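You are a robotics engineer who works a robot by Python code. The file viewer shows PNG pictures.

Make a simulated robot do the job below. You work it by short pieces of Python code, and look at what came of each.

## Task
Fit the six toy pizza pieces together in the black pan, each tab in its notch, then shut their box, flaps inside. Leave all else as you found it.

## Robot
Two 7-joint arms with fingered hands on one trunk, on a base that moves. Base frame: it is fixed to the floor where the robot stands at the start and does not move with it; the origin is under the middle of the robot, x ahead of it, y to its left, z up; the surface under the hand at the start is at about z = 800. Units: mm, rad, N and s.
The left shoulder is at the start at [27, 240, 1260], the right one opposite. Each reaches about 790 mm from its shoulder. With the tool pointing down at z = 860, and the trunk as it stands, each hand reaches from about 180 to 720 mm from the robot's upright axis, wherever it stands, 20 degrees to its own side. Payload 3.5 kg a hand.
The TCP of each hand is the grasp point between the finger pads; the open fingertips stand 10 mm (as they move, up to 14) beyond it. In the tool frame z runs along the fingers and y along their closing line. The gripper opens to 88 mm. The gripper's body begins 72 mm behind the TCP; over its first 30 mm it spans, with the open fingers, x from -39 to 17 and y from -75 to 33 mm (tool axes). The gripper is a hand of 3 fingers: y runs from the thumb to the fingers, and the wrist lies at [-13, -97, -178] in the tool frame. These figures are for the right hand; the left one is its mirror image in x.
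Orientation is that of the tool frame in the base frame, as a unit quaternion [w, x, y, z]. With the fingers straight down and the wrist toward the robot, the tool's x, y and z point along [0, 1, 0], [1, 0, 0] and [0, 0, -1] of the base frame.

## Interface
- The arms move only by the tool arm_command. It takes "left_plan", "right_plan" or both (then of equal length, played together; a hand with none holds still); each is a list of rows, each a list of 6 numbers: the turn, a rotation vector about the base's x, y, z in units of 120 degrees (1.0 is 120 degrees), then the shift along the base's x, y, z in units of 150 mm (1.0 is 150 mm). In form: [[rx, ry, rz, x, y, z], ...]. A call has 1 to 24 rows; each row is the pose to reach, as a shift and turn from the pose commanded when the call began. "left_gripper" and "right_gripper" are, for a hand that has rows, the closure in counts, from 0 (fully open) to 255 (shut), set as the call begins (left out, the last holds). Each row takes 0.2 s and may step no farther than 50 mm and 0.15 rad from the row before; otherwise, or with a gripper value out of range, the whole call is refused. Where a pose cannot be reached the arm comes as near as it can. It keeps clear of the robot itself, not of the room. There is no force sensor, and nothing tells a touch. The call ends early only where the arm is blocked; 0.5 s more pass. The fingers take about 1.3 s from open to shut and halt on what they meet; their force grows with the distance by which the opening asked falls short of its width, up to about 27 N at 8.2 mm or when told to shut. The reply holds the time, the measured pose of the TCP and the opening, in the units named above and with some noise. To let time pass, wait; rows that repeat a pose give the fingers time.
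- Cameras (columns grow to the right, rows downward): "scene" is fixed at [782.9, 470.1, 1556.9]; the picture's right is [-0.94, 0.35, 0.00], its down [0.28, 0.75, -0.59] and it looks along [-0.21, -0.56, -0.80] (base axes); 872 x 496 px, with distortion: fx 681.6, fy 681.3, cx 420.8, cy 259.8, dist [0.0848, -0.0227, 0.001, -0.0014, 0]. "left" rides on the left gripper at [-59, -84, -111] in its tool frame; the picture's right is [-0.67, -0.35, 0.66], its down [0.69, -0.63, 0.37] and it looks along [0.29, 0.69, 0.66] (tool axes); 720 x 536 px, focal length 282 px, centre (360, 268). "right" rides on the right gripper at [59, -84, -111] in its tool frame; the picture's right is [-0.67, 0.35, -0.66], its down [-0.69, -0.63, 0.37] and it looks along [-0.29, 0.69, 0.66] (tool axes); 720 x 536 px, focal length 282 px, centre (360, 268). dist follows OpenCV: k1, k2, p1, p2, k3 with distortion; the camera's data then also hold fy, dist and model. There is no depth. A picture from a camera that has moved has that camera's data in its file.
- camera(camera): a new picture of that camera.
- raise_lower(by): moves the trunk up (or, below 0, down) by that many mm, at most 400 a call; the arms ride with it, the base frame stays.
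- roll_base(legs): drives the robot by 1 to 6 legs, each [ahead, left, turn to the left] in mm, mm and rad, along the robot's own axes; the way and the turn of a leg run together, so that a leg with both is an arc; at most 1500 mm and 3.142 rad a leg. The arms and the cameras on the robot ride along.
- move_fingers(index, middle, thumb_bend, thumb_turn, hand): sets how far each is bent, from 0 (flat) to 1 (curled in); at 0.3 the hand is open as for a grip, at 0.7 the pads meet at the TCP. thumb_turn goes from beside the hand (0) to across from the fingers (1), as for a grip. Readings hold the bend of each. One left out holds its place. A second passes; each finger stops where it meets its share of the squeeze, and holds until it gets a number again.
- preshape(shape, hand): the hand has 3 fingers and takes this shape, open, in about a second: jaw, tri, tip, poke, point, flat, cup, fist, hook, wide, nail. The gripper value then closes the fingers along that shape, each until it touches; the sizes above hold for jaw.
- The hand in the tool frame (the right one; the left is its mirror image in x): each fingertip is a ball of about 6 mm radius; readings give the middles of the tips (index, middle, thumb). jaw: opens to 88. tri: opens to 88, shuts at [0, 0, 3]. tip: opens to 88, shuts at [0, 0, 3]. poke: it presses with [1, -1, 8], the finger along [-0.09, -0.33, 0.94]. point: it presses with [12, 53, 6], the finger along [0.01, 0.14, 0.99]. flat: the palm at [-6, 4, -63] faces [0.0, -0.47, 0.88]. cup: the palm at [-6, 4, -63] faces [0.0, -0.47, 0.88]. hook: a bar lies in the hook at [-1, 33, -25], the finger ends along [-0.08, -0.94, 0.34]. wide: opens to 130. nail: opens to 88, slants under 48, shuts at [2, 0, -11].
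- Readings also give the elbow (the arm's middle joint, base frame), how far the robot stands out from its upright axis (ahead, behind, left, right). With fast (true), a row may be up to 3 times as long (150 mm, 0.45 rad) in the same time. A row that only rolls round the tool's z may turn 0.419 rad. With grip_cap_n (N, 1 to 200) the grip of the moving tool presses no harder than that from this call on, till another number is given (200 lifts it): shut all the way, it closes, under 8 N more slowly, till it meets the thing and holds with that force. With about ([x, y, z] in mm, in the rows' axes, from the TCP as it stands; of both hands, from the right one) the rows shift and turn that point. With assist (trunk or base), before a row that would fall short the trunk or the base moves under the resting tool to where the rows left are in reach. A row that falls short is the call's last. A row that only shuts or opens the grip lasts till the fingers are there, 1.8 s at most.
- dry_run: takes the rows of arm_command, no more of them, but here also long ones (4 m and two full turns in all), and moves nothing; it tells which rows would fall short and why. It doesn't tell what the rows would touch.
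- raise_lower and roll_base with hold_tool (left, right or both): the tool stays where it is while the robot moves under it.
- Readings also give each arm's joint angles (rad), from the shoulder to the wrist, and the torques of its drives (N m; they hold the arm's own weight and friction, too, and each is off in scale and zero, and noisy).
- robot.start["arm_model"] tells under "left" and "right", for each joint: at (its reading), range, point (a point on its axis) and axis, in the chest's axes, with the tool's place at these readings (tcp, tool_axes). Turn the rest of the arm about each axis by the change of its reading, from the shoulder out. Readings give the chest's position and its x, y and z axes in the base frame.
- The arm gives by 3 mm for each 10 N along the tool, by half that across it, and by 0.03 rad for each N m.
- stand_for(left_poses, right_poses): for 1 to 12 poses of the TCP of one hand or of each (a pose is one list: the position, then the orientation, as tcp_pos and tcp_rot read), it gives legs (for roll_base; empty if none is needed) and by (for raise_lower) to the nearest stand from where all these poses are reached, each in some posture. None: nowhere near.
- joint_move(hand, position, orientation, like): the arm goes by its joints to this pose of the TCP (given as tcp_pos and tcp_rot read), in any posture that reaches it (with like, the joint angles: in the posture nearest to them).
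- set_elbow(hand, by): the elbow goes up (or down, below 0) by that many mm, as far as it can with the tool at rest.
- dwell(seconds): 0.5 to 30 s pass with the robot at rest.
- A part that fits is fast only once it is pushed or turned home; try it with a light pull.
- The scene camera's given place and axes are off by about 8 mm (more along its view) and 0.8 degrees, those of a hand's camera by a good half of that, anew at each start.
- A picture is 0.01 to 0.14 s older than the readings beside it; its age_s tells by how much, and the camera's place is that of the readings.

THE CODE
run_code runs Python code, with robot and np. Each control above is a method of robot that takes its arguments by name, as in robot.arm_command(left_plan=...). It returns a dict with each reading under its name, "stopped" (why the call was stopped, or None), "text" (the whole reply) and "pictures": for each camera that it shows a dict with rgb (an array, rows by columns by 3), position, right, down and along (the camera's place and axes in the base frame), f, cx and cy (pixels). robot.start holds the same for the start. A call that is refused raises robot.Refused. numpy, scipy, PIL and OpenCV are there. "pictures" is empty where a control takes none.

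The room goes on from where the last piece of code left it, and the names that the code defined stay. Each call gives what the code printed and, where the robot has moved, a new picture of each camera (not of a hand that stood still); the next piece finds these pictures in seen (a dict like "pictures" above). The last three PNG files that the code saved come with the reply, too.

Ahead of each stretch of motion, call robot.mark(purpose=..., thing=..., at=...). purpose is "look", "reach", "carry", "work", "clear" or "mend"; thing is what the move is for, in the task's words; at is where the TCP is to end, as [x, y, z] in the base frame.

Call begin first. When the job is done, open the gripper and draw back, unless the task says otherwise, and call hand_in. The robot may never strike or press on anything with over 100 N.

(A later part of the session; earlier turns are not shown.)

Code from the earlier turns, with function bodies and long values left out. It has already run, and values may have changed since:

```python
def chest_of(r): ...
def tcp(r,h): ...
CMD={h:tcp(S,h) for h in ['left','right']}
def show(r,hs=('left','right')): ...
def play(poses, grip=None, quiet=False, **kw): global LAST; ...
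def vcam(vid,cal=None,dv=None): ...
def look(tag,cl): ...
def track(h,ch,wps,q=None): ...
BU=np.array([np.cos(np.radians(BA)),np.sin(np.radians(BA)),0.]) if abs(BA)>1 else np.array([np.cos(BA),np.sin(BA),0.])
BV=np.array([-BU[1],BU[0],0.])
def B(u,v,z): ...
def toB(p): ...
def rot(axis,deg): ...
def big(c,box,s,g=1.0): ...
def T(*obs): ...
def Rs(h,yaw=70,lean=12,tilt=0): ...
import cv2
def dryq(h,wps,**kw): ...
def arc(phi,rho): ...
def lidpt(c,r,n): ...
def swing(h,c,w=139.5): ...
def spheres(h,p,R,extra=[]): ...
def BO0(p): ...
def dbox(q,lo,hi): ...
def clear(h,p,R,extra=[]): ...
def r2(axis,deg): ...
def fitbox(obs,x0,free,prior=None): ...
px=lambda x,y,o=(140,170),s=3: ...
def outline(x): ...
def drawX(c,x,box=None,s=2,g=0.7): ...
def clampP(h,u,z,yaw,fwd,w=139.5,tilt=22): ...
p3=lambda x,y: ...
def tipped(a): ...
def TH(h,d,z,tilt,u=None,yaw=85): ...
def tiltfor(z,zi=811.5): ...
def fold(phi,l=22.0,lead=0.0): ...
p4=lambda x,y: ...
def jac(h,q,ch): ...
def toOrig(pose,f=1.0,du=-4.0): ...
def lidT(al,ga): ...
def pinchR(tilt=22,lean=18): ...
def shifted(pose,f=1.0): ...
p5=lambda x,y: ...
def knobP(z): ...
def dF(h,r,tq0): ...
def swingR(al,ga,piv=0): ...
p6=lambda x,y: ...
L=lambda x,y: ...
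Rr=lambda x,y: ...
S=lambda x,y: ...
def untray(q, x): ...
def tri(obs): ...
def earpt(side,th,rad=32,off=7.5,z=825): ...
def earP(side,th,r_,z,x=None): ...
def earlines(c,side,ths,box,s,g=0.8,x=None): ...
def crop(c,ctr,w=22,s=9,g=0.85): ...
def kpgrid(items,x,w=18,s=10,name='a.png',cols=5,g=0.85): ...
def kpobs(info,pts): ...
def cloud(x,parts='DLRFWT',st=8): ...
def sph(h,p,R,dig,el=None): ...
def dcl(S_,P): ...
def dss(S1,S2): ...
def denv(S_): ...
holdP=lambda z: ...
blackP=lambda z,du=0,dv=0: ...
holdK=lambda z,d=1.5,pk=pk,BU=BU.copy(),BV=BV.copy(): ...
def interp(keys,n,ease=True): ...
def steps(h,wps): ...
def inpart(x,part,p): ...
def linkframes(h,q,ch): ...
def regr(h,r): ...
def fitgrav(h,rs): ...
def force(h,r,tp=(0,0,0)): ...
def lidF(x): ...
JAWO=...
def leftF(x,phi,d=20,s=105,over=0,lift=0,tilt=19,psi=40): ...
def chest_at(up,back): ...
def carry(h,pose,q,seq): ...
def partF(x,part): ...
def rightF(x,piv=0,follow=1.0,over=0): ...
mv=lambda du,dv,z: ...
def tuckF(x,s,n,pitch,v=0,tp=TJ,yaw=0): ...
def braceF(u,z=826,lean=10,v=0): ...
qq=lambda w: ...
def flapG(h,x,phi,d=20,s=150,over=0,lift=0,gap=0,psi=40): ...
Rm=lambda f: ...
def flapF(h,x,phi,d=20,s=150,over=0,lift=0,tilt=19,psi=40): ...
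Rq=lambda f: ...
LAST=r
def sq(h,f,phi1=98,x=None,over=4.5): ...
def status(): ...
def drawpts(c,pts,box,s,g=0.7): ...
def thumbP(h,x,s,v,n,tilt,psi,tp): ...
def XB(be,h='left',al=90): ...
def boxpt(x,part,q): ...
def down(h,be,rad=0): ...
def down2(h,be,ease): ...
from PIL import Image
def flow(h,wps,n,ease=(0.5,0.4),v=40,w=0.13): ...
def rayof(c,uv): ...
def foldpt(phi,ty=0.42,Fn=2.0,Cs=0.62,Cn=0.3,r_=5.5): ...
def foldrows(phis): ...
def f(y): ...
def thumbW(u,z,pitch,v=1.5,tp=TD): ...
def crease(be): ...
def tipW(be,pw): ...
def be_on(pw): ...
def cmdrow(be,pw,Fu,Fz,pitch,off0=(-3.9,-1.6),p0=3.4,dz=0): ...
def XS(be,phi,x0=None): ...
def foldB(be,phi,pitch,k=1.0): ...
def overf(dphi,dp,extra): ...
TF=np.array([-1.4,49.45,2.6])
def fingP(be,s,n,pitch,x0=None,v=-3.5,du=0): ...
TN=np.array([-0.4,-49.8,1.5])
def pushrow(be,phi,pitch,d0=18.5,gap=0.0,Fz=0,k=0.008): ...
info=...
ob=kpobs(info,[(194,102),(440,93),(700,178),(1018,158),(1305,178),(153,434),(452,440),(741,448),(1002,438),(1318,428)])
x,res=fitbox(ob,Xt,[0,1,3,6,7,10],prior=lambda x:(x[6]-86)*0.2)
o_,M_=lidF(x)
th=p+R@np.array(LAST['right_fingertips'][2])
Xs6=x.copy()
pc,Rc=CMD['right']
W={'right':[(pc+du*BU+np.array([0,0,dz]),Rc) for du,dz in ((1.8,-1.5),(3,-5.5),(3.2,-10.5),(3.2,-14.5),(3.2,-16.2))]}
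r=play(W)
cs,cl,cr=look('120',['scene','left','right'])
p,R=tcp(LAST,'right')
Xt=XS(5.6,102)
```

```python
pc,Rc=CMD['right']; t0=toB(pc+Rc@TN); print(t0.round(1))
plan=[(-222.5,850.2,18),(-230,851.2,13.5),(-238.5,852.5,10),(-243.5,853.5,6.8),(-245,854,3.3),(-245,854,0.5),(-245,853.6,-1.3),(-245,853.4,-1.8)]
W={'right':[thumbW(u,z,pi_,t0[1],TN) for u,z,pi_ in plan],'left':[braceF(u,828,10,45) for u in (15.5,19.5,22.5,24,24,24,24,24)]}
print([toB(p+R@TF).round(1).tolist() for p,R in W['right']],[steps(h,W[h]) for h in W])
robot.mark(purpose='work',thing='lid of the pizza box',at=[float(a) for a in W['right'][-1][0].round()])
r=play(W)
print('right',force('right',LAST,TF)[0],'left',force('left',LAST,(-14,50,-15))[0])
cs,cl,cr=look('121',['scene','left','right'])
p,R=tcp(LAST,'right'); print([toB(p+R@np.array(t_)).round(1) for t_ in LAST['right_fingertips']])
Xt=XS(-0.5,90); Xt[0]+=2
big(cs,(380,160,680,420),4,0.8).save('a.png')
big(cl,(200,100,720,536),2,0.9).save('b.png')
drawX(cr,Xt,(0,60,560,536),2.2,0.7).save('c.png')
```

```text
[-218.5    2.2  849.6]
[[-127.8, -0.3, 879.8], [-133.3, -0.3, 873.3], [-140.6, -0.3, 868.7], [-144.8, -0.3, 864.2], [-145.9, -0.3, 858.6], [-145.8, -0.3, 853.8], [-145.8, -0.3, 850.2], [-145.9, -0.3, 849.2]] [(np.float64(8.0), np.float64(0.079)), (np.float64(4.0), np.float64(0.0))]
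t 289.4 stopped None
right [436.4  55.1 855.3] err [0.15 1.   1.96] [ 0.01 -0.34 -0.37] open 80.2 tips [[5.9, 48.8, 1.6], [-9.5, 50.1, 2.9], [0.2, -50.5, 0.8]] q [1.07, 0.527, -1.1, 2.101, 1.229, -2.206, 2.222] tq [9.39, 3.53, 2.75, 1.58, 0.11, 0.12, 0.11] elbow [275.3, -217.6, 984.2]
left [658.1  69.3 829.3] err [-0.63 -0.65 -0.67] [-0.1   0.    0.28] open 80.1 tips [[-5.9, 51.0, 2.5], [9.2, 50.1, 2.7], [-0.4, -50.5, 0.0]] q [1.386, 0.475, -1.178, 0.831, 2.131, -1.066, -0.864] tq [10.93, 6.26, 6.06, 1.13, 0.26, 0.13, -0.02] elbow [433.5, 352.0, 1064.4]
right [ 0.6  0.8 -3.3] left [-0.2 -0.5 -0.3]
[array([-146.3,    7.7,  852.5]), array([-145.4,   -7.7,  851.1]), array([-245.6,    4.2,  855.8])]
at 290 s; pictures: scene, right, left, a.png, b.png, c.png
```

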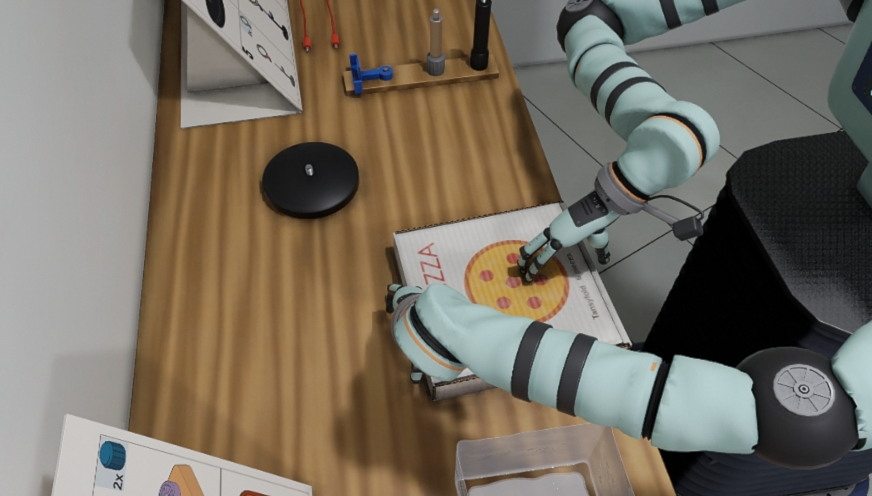

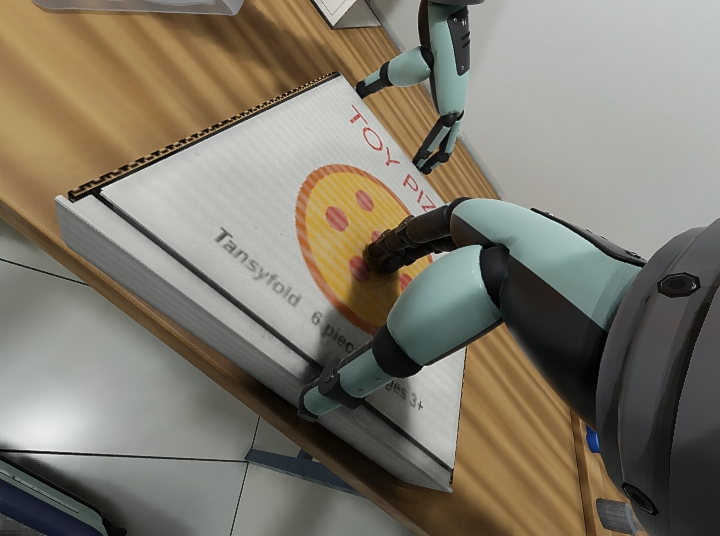

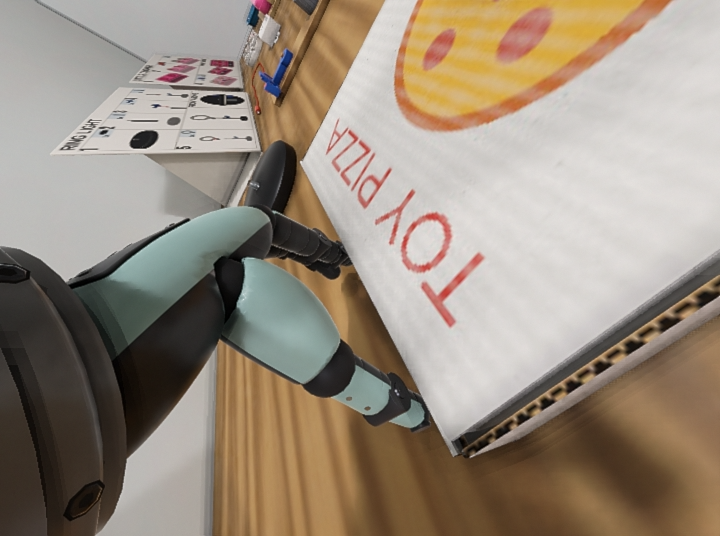

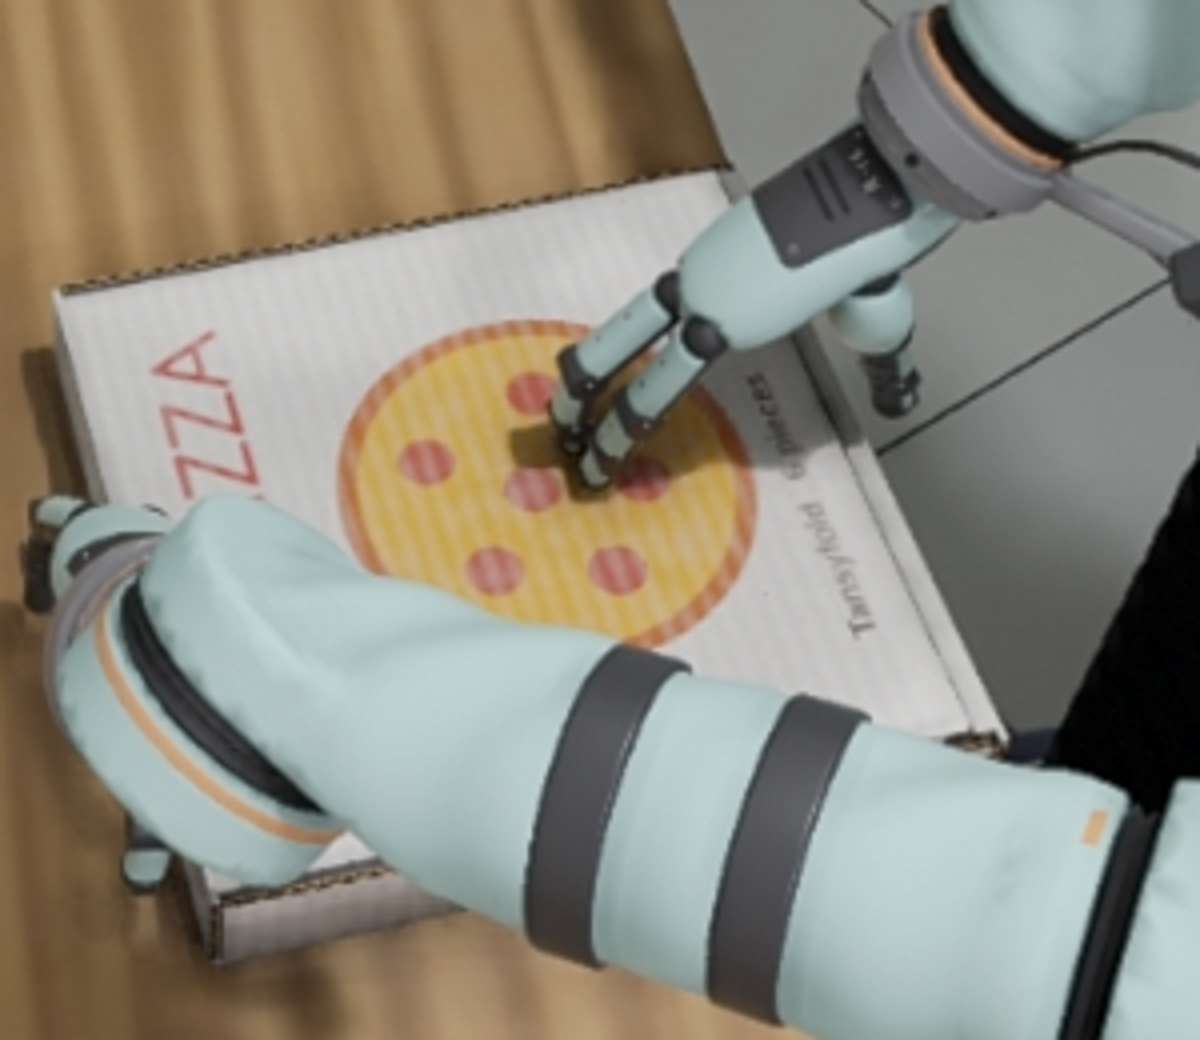

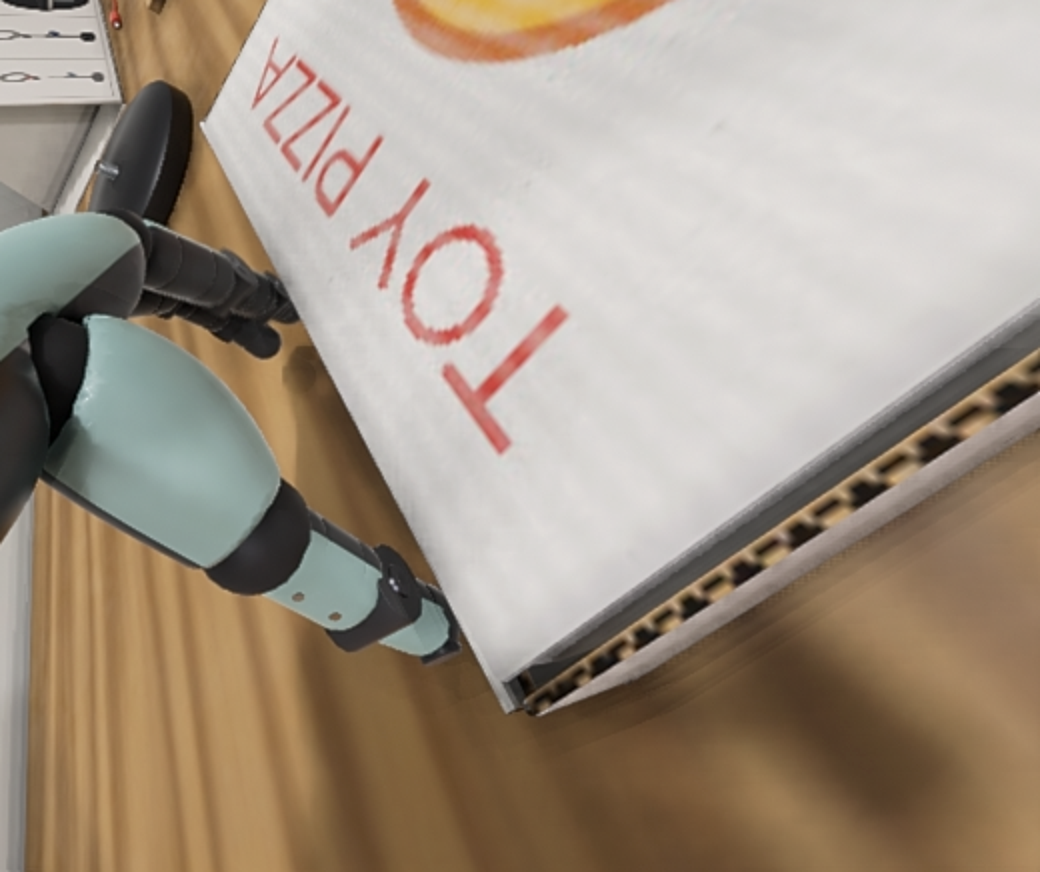

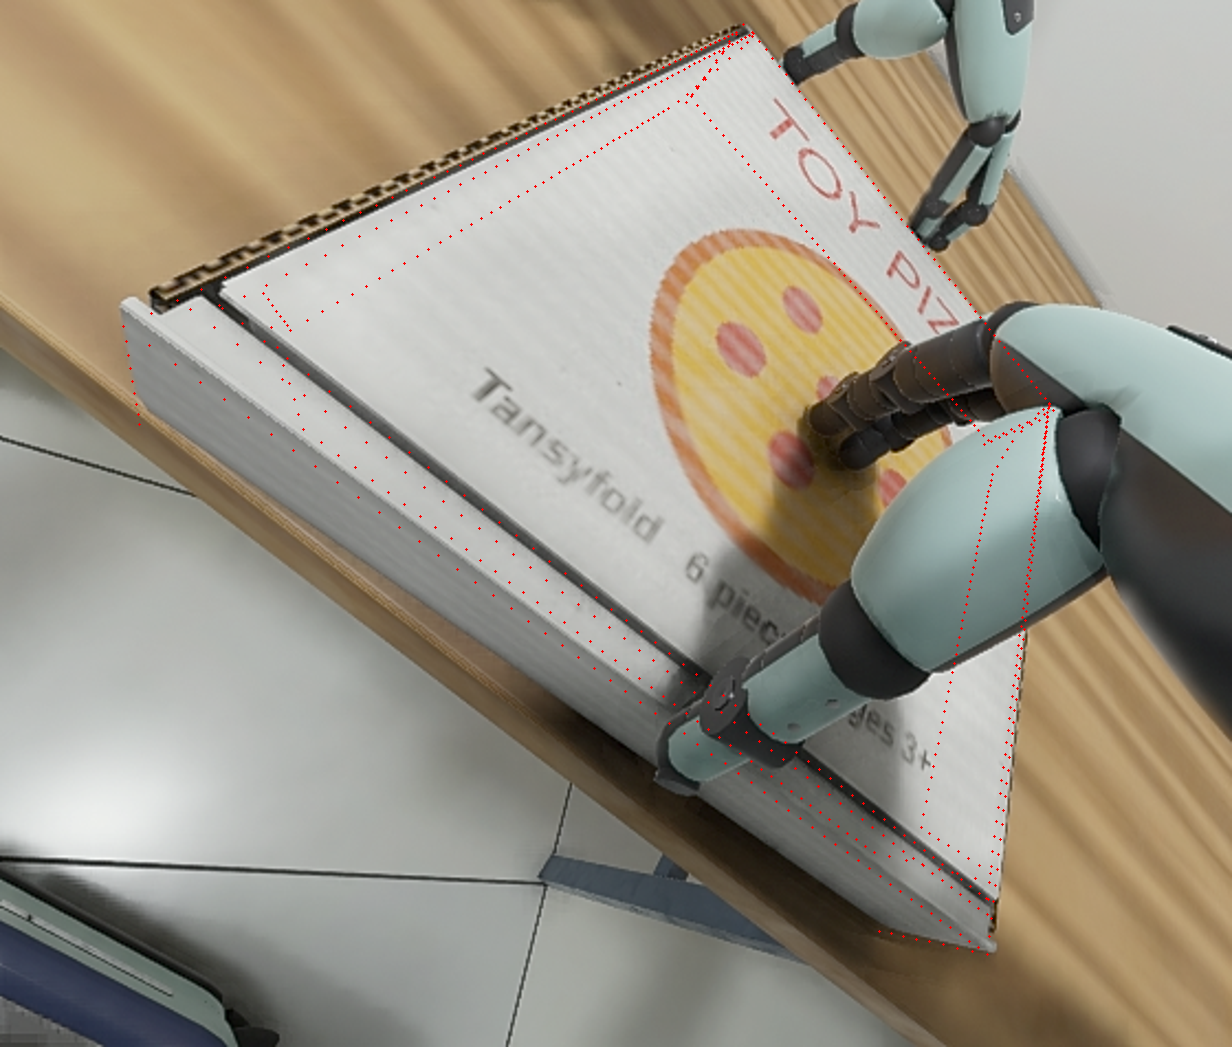

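```python
info=kpgrid([(cr,'dLt'),(cr,'dRt'),(cr,'wLt'),(cr,'foL'),(cr,'foR'),(cs,'dLt'),(cs,'dRt'),(cs,'wRt'),(cs,'wLt'),(cs,'foL'),(cl,'wRt'),(cl,'wLt')],Xt,w=14,s=12,cols=4,g=0.8)
```

```text
at 290 s; pictures: a.png
```

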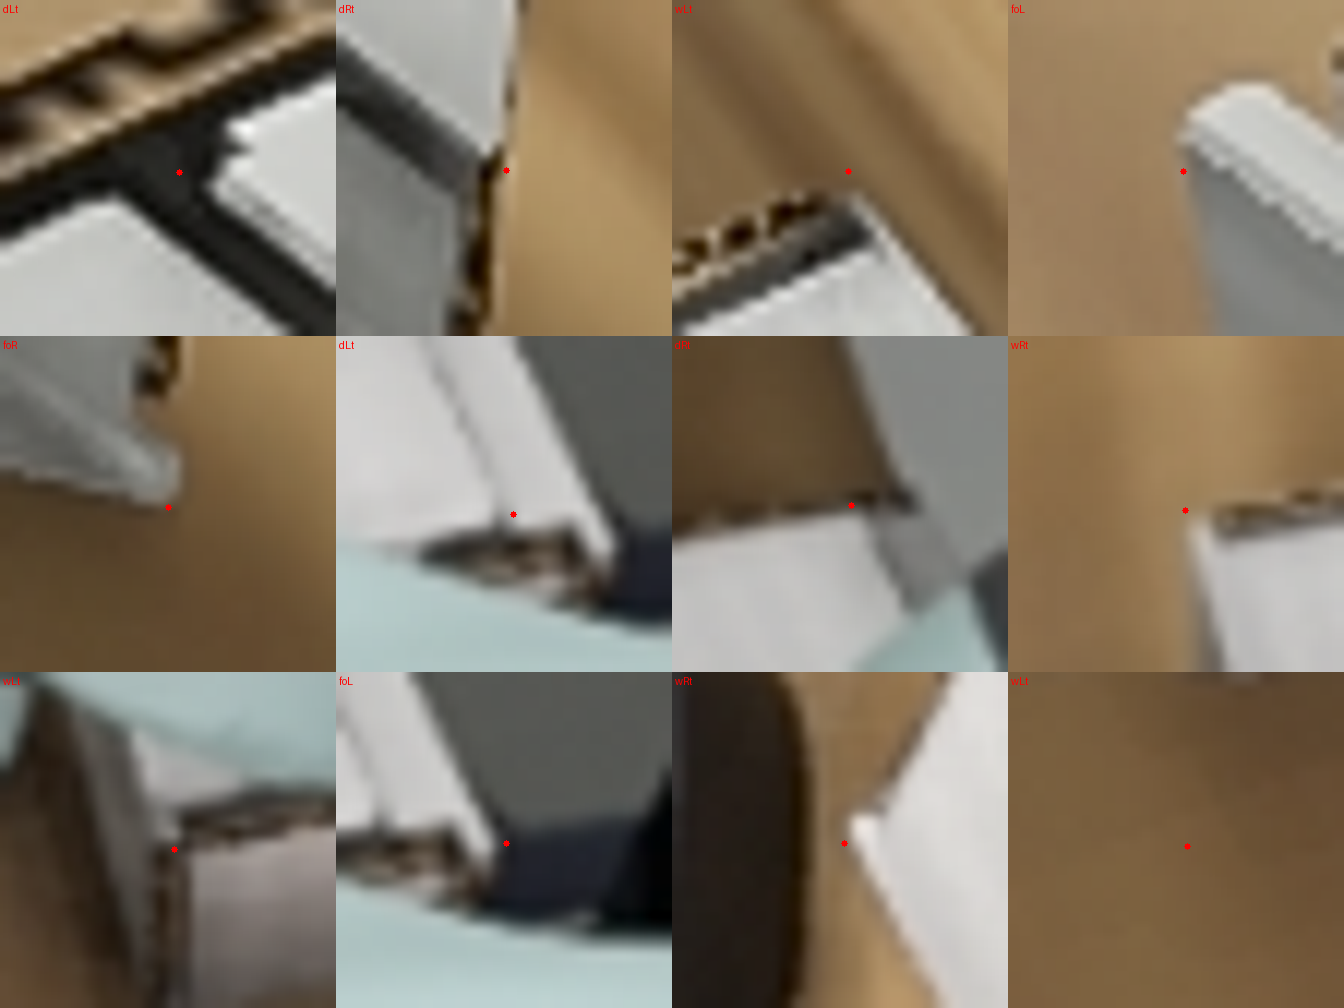

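```python
ob=kpobs(info,[(222,170),(490,150),(853,196),(1215,108),(168,480),(503,522),(864,514),(1196,518),(163,845),(490,855),(855,818),None])
x,res=fitbox(ob,Xt,[0,1,3,6,7]); print(res.round(1), 'beta',180-x[6]-x[7])
print('crease top',toB(boxpt(x,'D',(271,0,-1.5))).round(1),'wall',toB(boxpt(x,'T',(-235,0,40.5))).round(1),'hinge',toB(boxpt(x,'W',(43,0,1.8))).round(1))
for a,b in ((0,5),(1,6),(3,9)):
    print(ob[a][1],T((ob[a][0],ob[a][2]),(ob[b][0],ob[b][2])))
Xf=x.copy()
pL,RL=CMD['left']; pR,RR=CMD['right']
PL=[braceF(30,865,10,47),braceF(10,915,10,70),(B(-70,150,985),Rs('left',75,12,0))]
PR=[(pR+np.array([0,0,30.])-3*BU,RR),(pR+np.array([0,0,75.])-15*BU-25*BV,rot(np.array([0,0,1.]),12)@RR),(B(-215,-130,975),rot(np.array([0,0,1.]),45)@RR)]
W={'left':flow('left',PL,9,v=30),'right':flow('right',PR,9,v=30)}
cl_=cloud(Xf,'DWT',5)
for h in W:
    tr=track(h,chest_of(LAST),W[h],LAST[h+'_joint angles'])
    print(h,steps(h,W[h]),max(t[0] for t in tr),tr[-1][1:],[min(dcl(sph(h,p,R,JAWO,t[2]),cl_).values()) for (p,R),t in zip(W[h],tr)],[min(list(denv(sph(h,p,R,JAWO,t[2])).values())+[99]) for (p,R),t in zip(W[h],tr)]); print(dryq(h,W[h]))
print([round(dss(sph('left',*a,JAWO),sph('right',*b,JAWO))) for a,b in zip(W['left'],W['right'])])
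```

```text
{'du': -1.5, 'dv': 2.5, 'dz': 0.0, 'yaw': -0.4, 'tilt': 0.0, 'roll': 0.0, 'alpha': 88.7, 'gamma': 92.1, 'phiL': 84.0, 'phiR': 84.0, 'phiF': 90.0} rms 0.99
[-2.  -1.  -0.7  0.9  0.6 -1.7  1.1  1.4 -0.5  0.6 -0.1  0.4 -1.1  0.1 -1.  -1.  -0.3  0.   0.1 -0.3 -1.1  1.8] beta -0.7716010914809885
crease top [-225.6    4.1  844.5] wall [-236.5    4.1  843. ] hinge [  2.4   2.5 844.3]
dLt (array([-225.6,  115.7,  844.4]), [-0.1, -0.0, -0.4, -0.2])
dRt (array([-227.4, -105.8,  846.4]), [0.1, 0.1, -0.1, 0.3])
foL (array([-235.5,  121.1,  842.6]), [0.0, -0.0, 0.2, 0.1])
left (np.float64(31.1), np.float64(0.077)) 0.001 (array([ 1.52,  1.18, -1.25,  1.81,  1.92, -0.98, -0.08]), array([ 400.,  528., 1174.])) [12, 27, 47, 68, 87, 104, 119, 127, 131] [35, 64, 99, 84, 74, 68, 67, 67, 68]
every row is in reach
right (np.float64(30.6), np.float64(0.132)) 0.001 (array([ 0.82,  0.99, -0.38,  2.3 ,  1.79, -1.79,  0.9 ]), array([ 180., -342., 1025.])) [13, 41, 66, 83, 97, 109, 117, 120, 121] [56, 84, 99, 99, 99, 99, 99, 99, 99]
every row is in reach
[125, 131, 142, 139, 140, 148, 164, 182, 194]
at 292 s; pictures: scene
```

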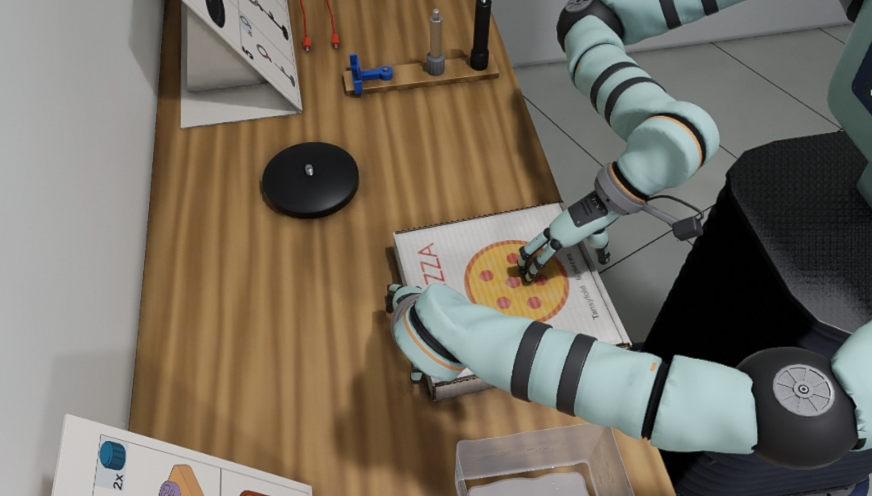

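```python
robot.mark(purpose='clear',thing='shut pizza box',at=[float(a) for a in W['right'][-1][0].round()])
r=play(W)
cs,cl,cr=look('122',['scene','left','right'])
drawX(cs,Xf,(380,160,680,420),4,0.8).save('a.png')
big(cl,(0,0,720,536),1.7,0.9).save('b.png')
big(cr,(0,0,720,536),1.7,0.9).save('c.png')
```

```text
t 294.3 stopped None
left [577.9 185.1 984.6] err [-0.83 -0.59 -0.4 ] [-0.12  0.14 -0.32] open 80.9 tips [[-4.8, 47.3, 2.9], [9.2, 50.1, 2.7], [-0.4, -50.5, 0.0]] q [1.517, 1.182, -1.236, 1.824, 1.929, -0.997, -0.082] tq [8.7, 6.75, 8.31, 0.33, 0.06, 0.16, 0.02] elbow [397.2, 531.1, 1171.9]
right [401.1 -72.8 974.8] err [ 0.78  1.5  -0.2 ] [ 0.16 -0.21  0.11] open 79.9 tips [[5.9, 48.8, 1.6], [-8.8, 49.2, 2.5], [0.2, -50.5, 0.8]] q [0.822, 0.993, -0.374, 2.311, 1.796, -1.799, 0.906] tq [9.43, 8.88, 2.84, 0.94, -0.11, 0.09, 0.15] elbow [177.3, -342.4, 1022.5]
at 295 s; pictures: scene, right, left, a.png, b.png, c.png
```

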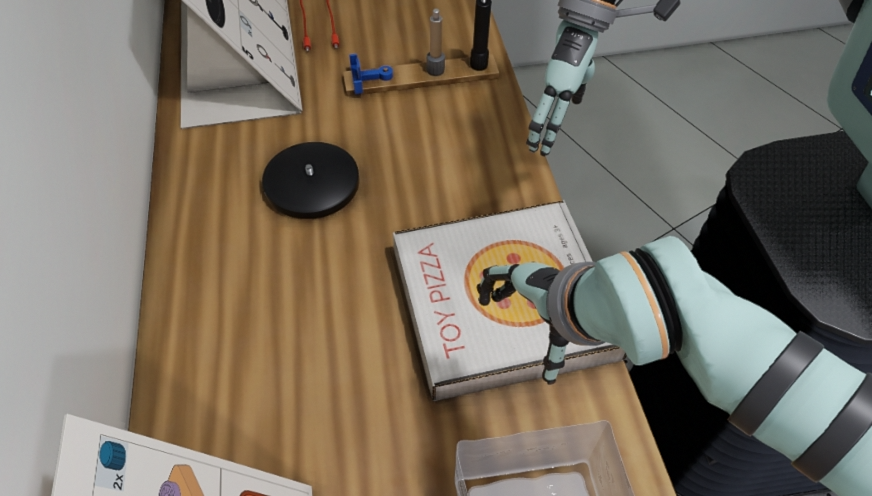

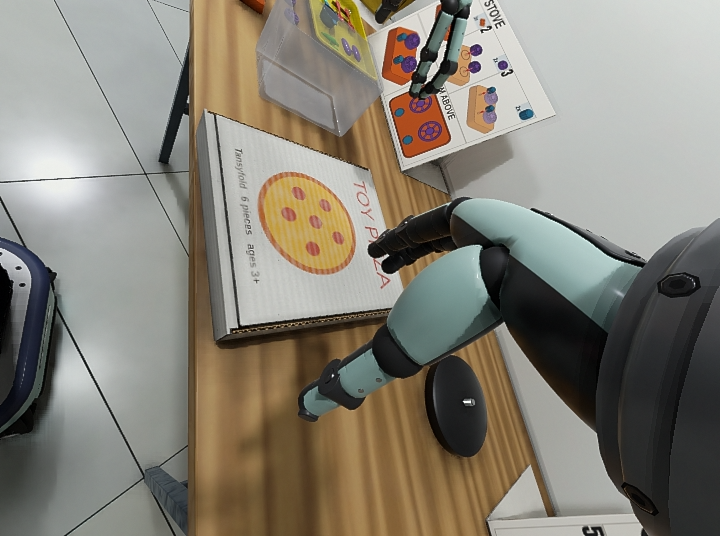

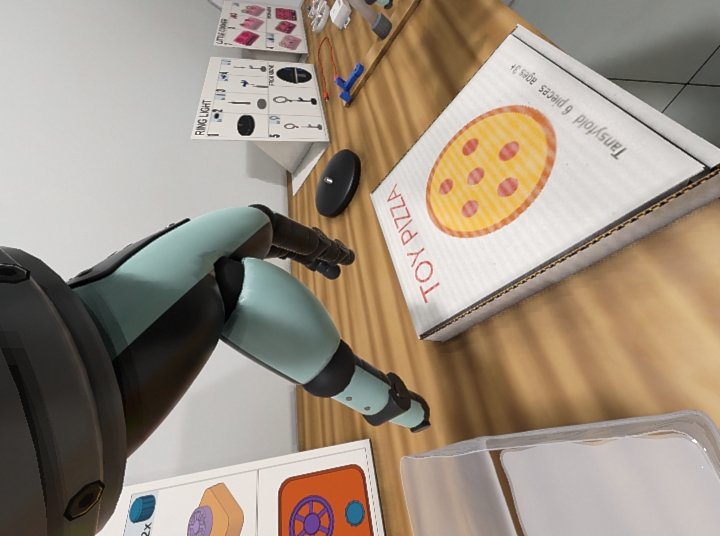

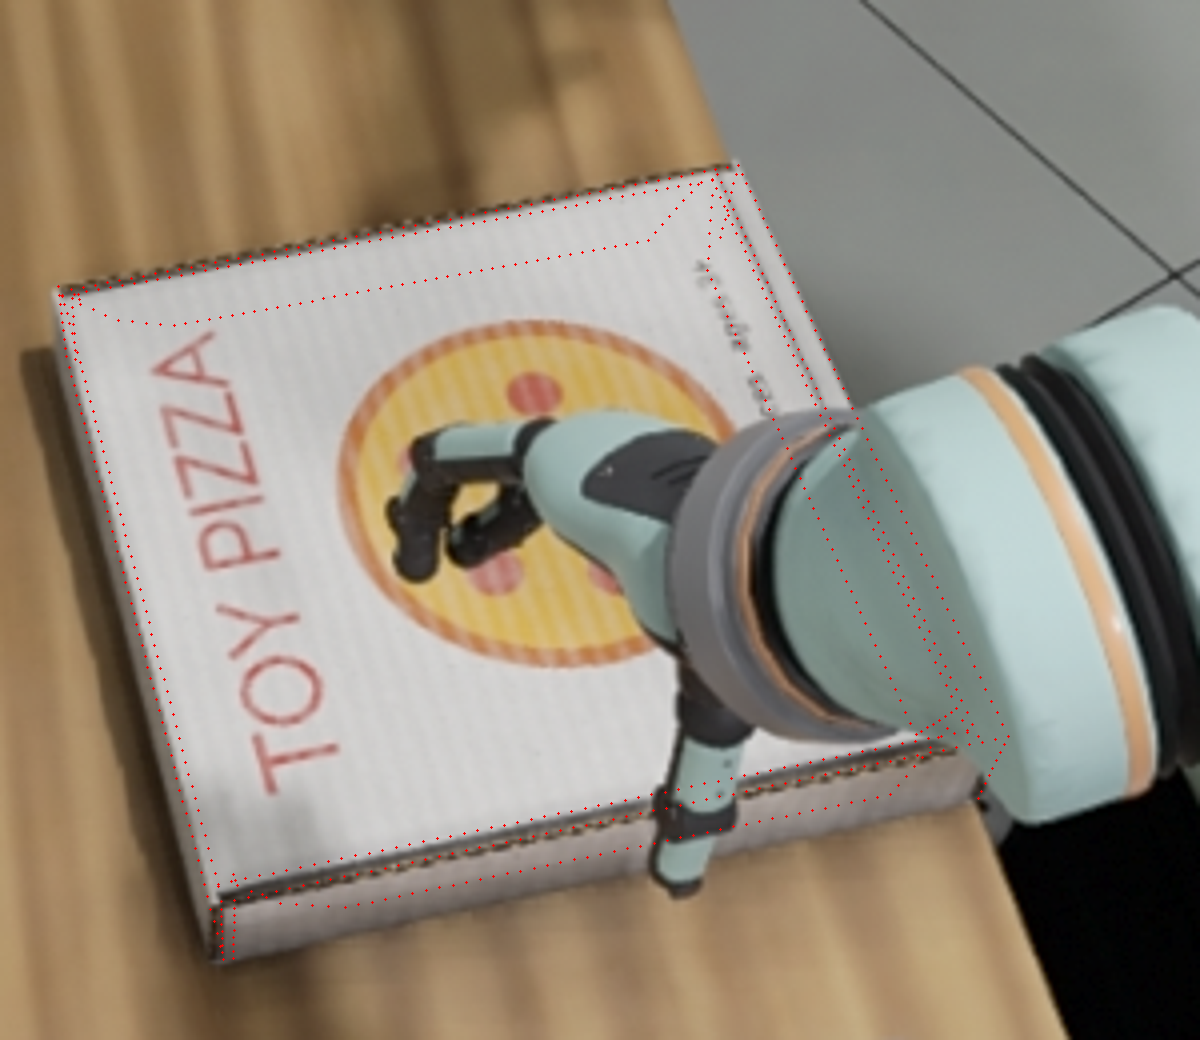

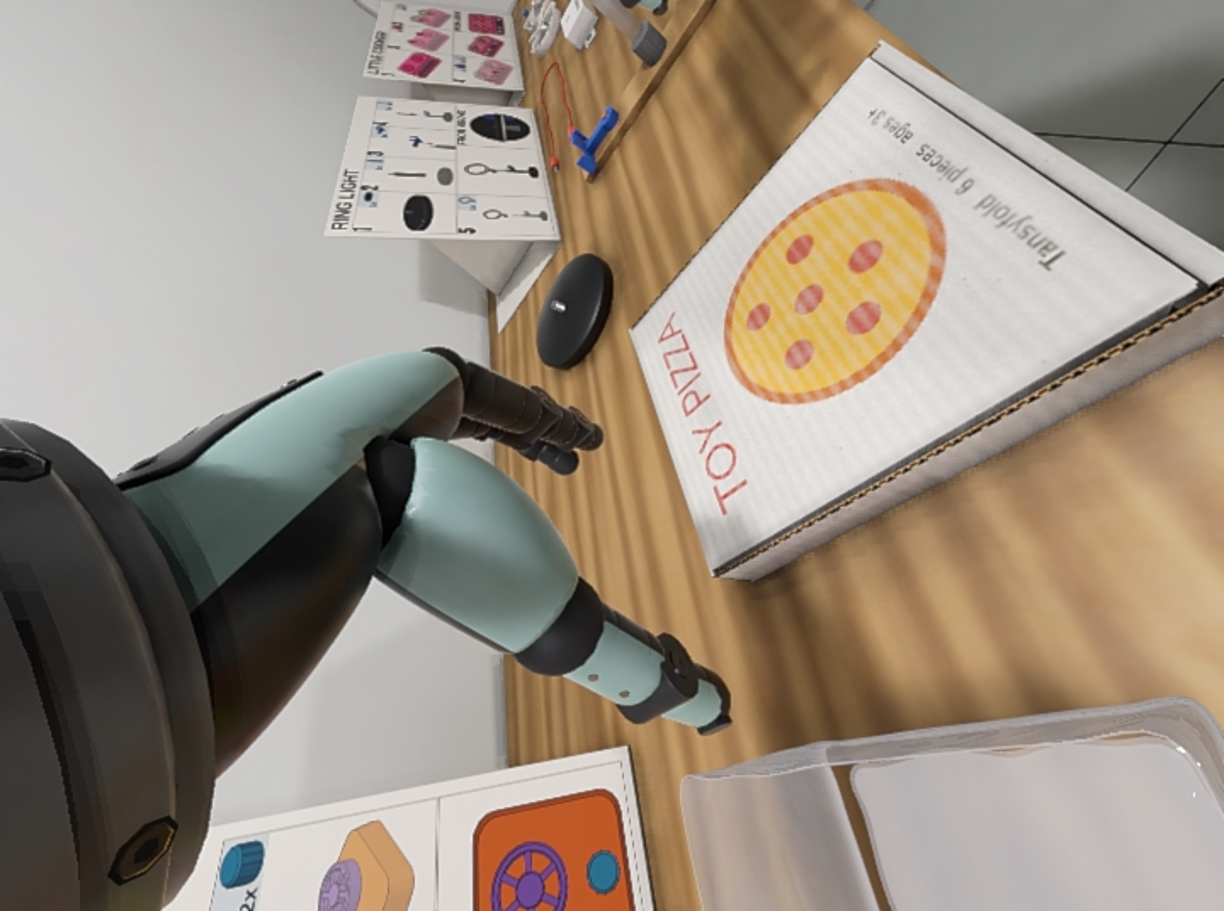

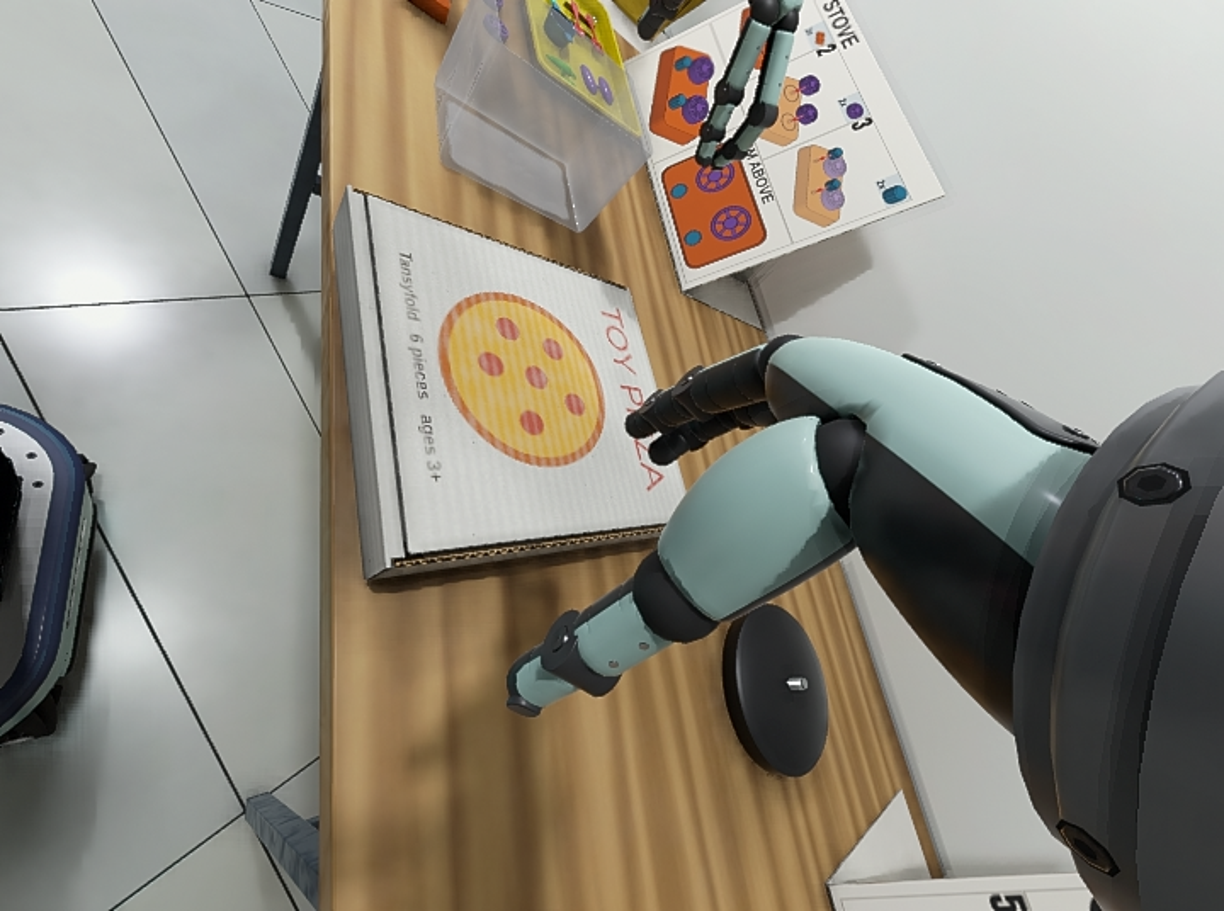

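```python
c0=[vcam(k+'122') for k in 'slr']
r=robot.dwell(seconds=10)
cs,cl,cr=look('123',['scene','left','right'])
W_=Image.new('RGB',(1400,1000))
W_.paste(big(c0[2],(195,280,265,350),10,0.8).crop((0,200,700,700)),(0,0)); W_.paste(big(cr,(195,280,265,350),10,0.8).crop((0,200,700,700)),(700,0))
W_.paste(big(c0[1],(650,130,720,200),10,0.8).crop((0,100,700,600)),(0,500)); W_.paste(big(cl,(650,130,720,200),10,0.8).crop((0,100,700,600)),(700,500)); W_.save('a.png')
s0=robot.start['pictures']['scene']['rgb']
W_=Image.new('RGB',(1308,1488)); W_.paste(Image.fromarray(np.asarray(s0)).resize((1308,744)),(0,0)); W_.paste(Image.fromarray(np.asarray(cs['rgb']).astype(np.uint8)).resize((1308,744)),(0,744)); W_.save('b.png')
g0=cv2.cvtColor(np.asarray(c0[0]['rgb']).astype(np.uint8),cv2.COLOR_RGB2GRAY).astype(np.float32); g1=cv2.cvtColor(np.asarray(cs['rgb']).astype(np.uint8),cv2.COLOR_RGB2GRAY).astype(np.float32)
print('lid print shift px',cv2.phaseCorrelate(g0[215:262,490:580],g1[215:262,490:580]))
```

```text
lid print shift px ((0.01930872000501438, -0.01911837255871518), 0.9973289962168093)
at 307 s; pictures: scene, a.png, b.png
```

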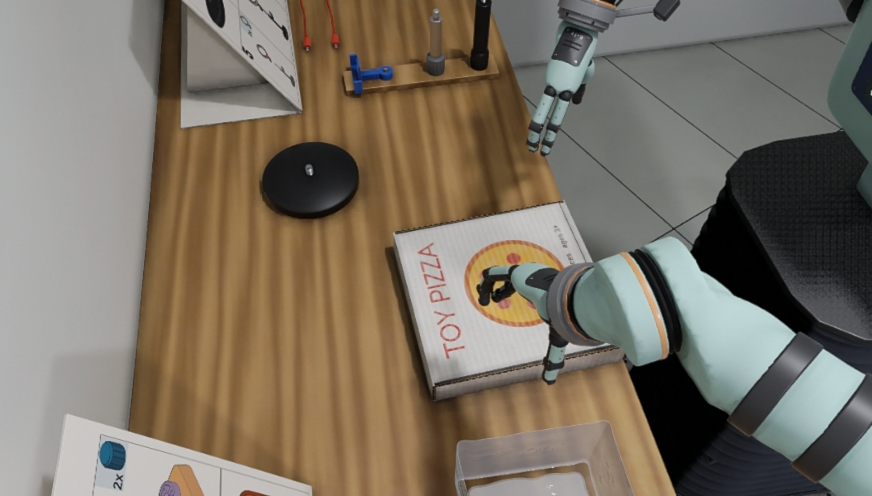

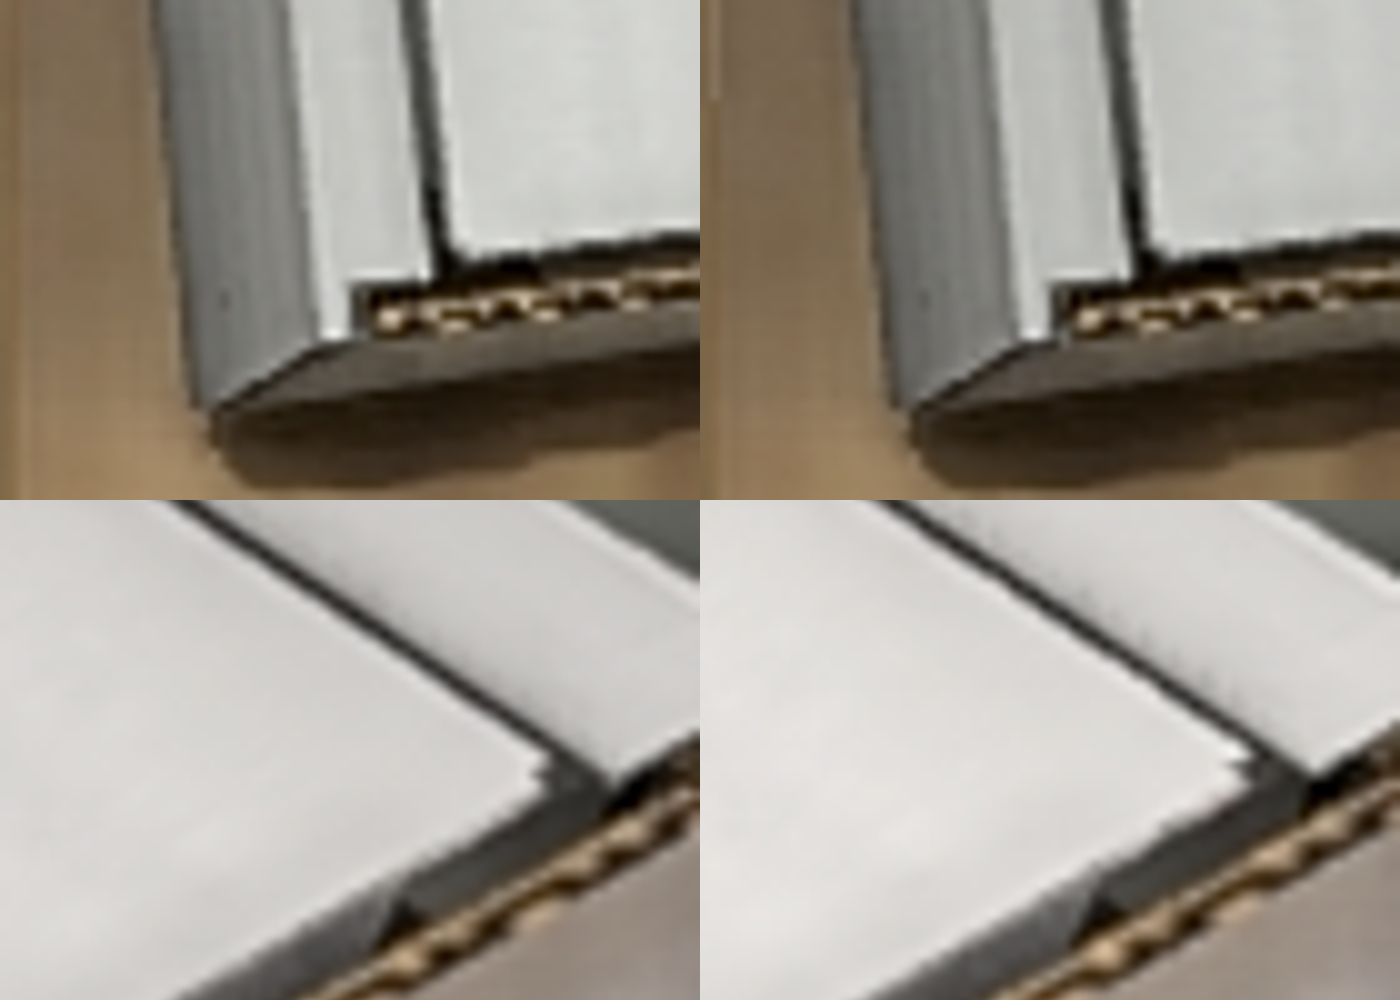

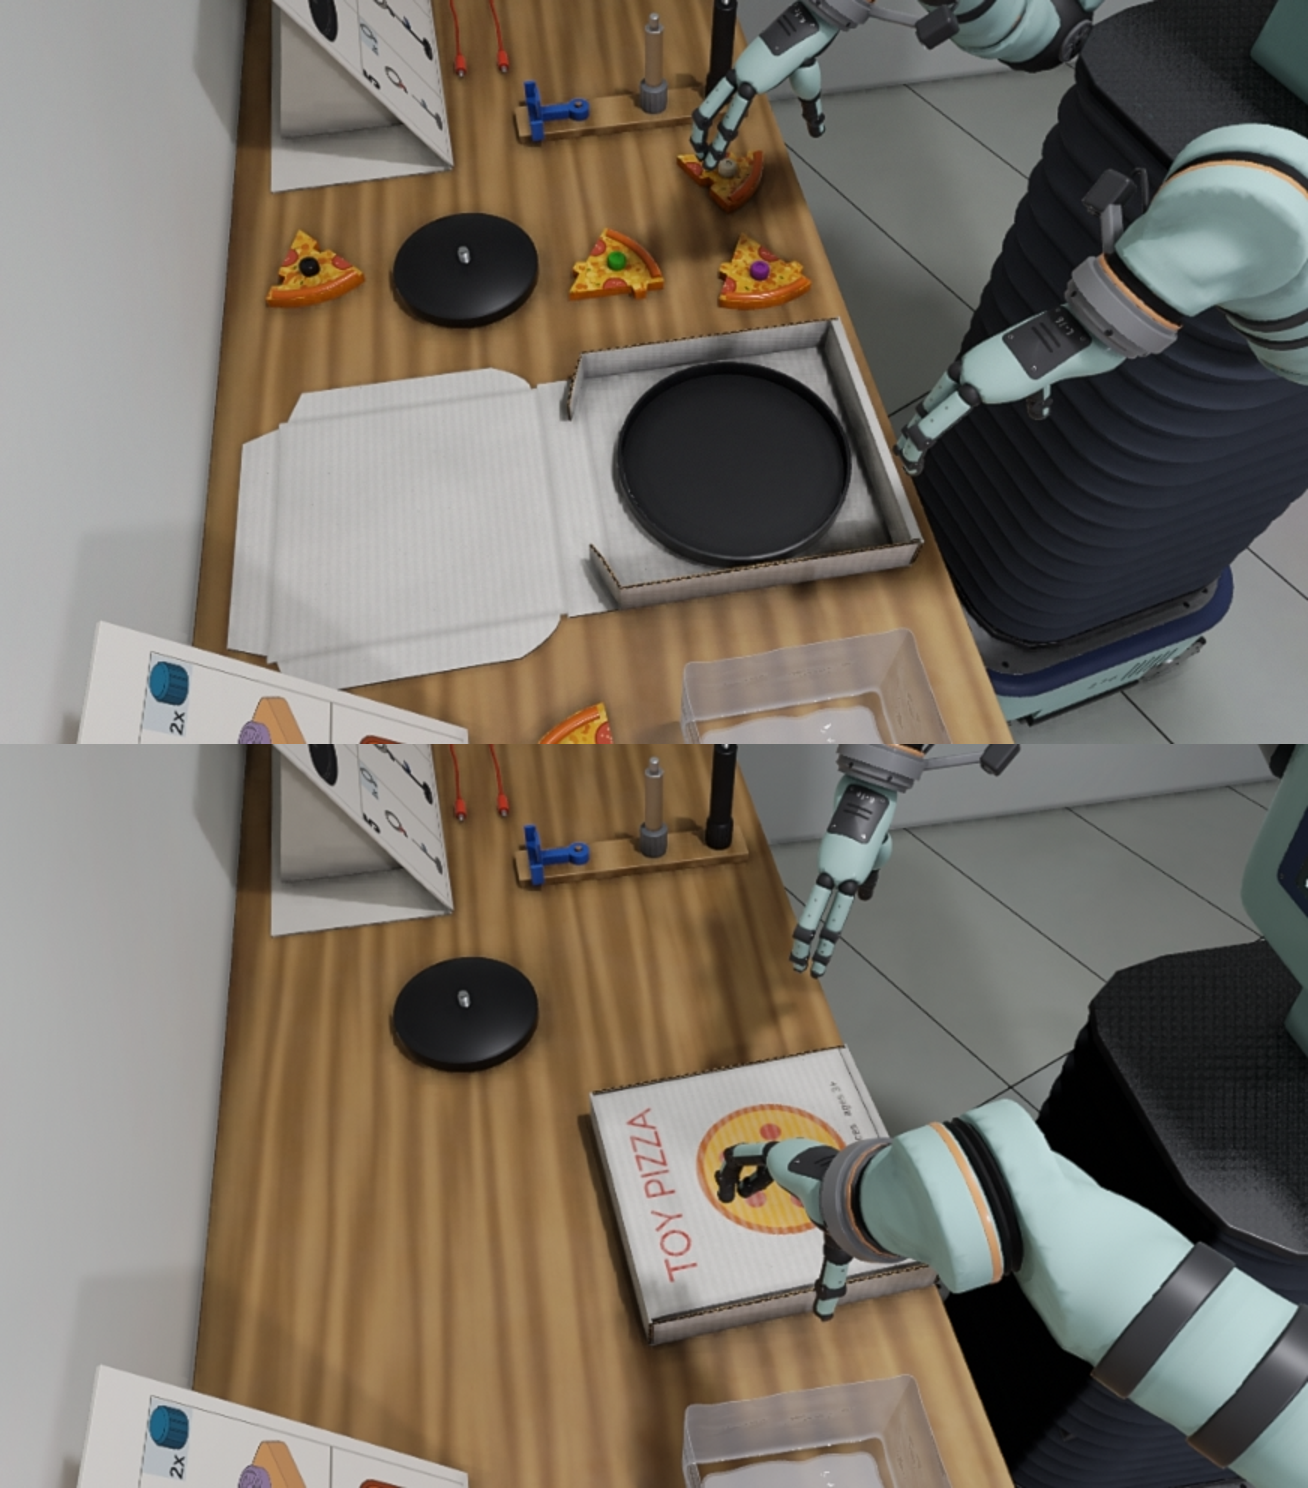

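Request:
hand_in()

```text
Handed in.
```

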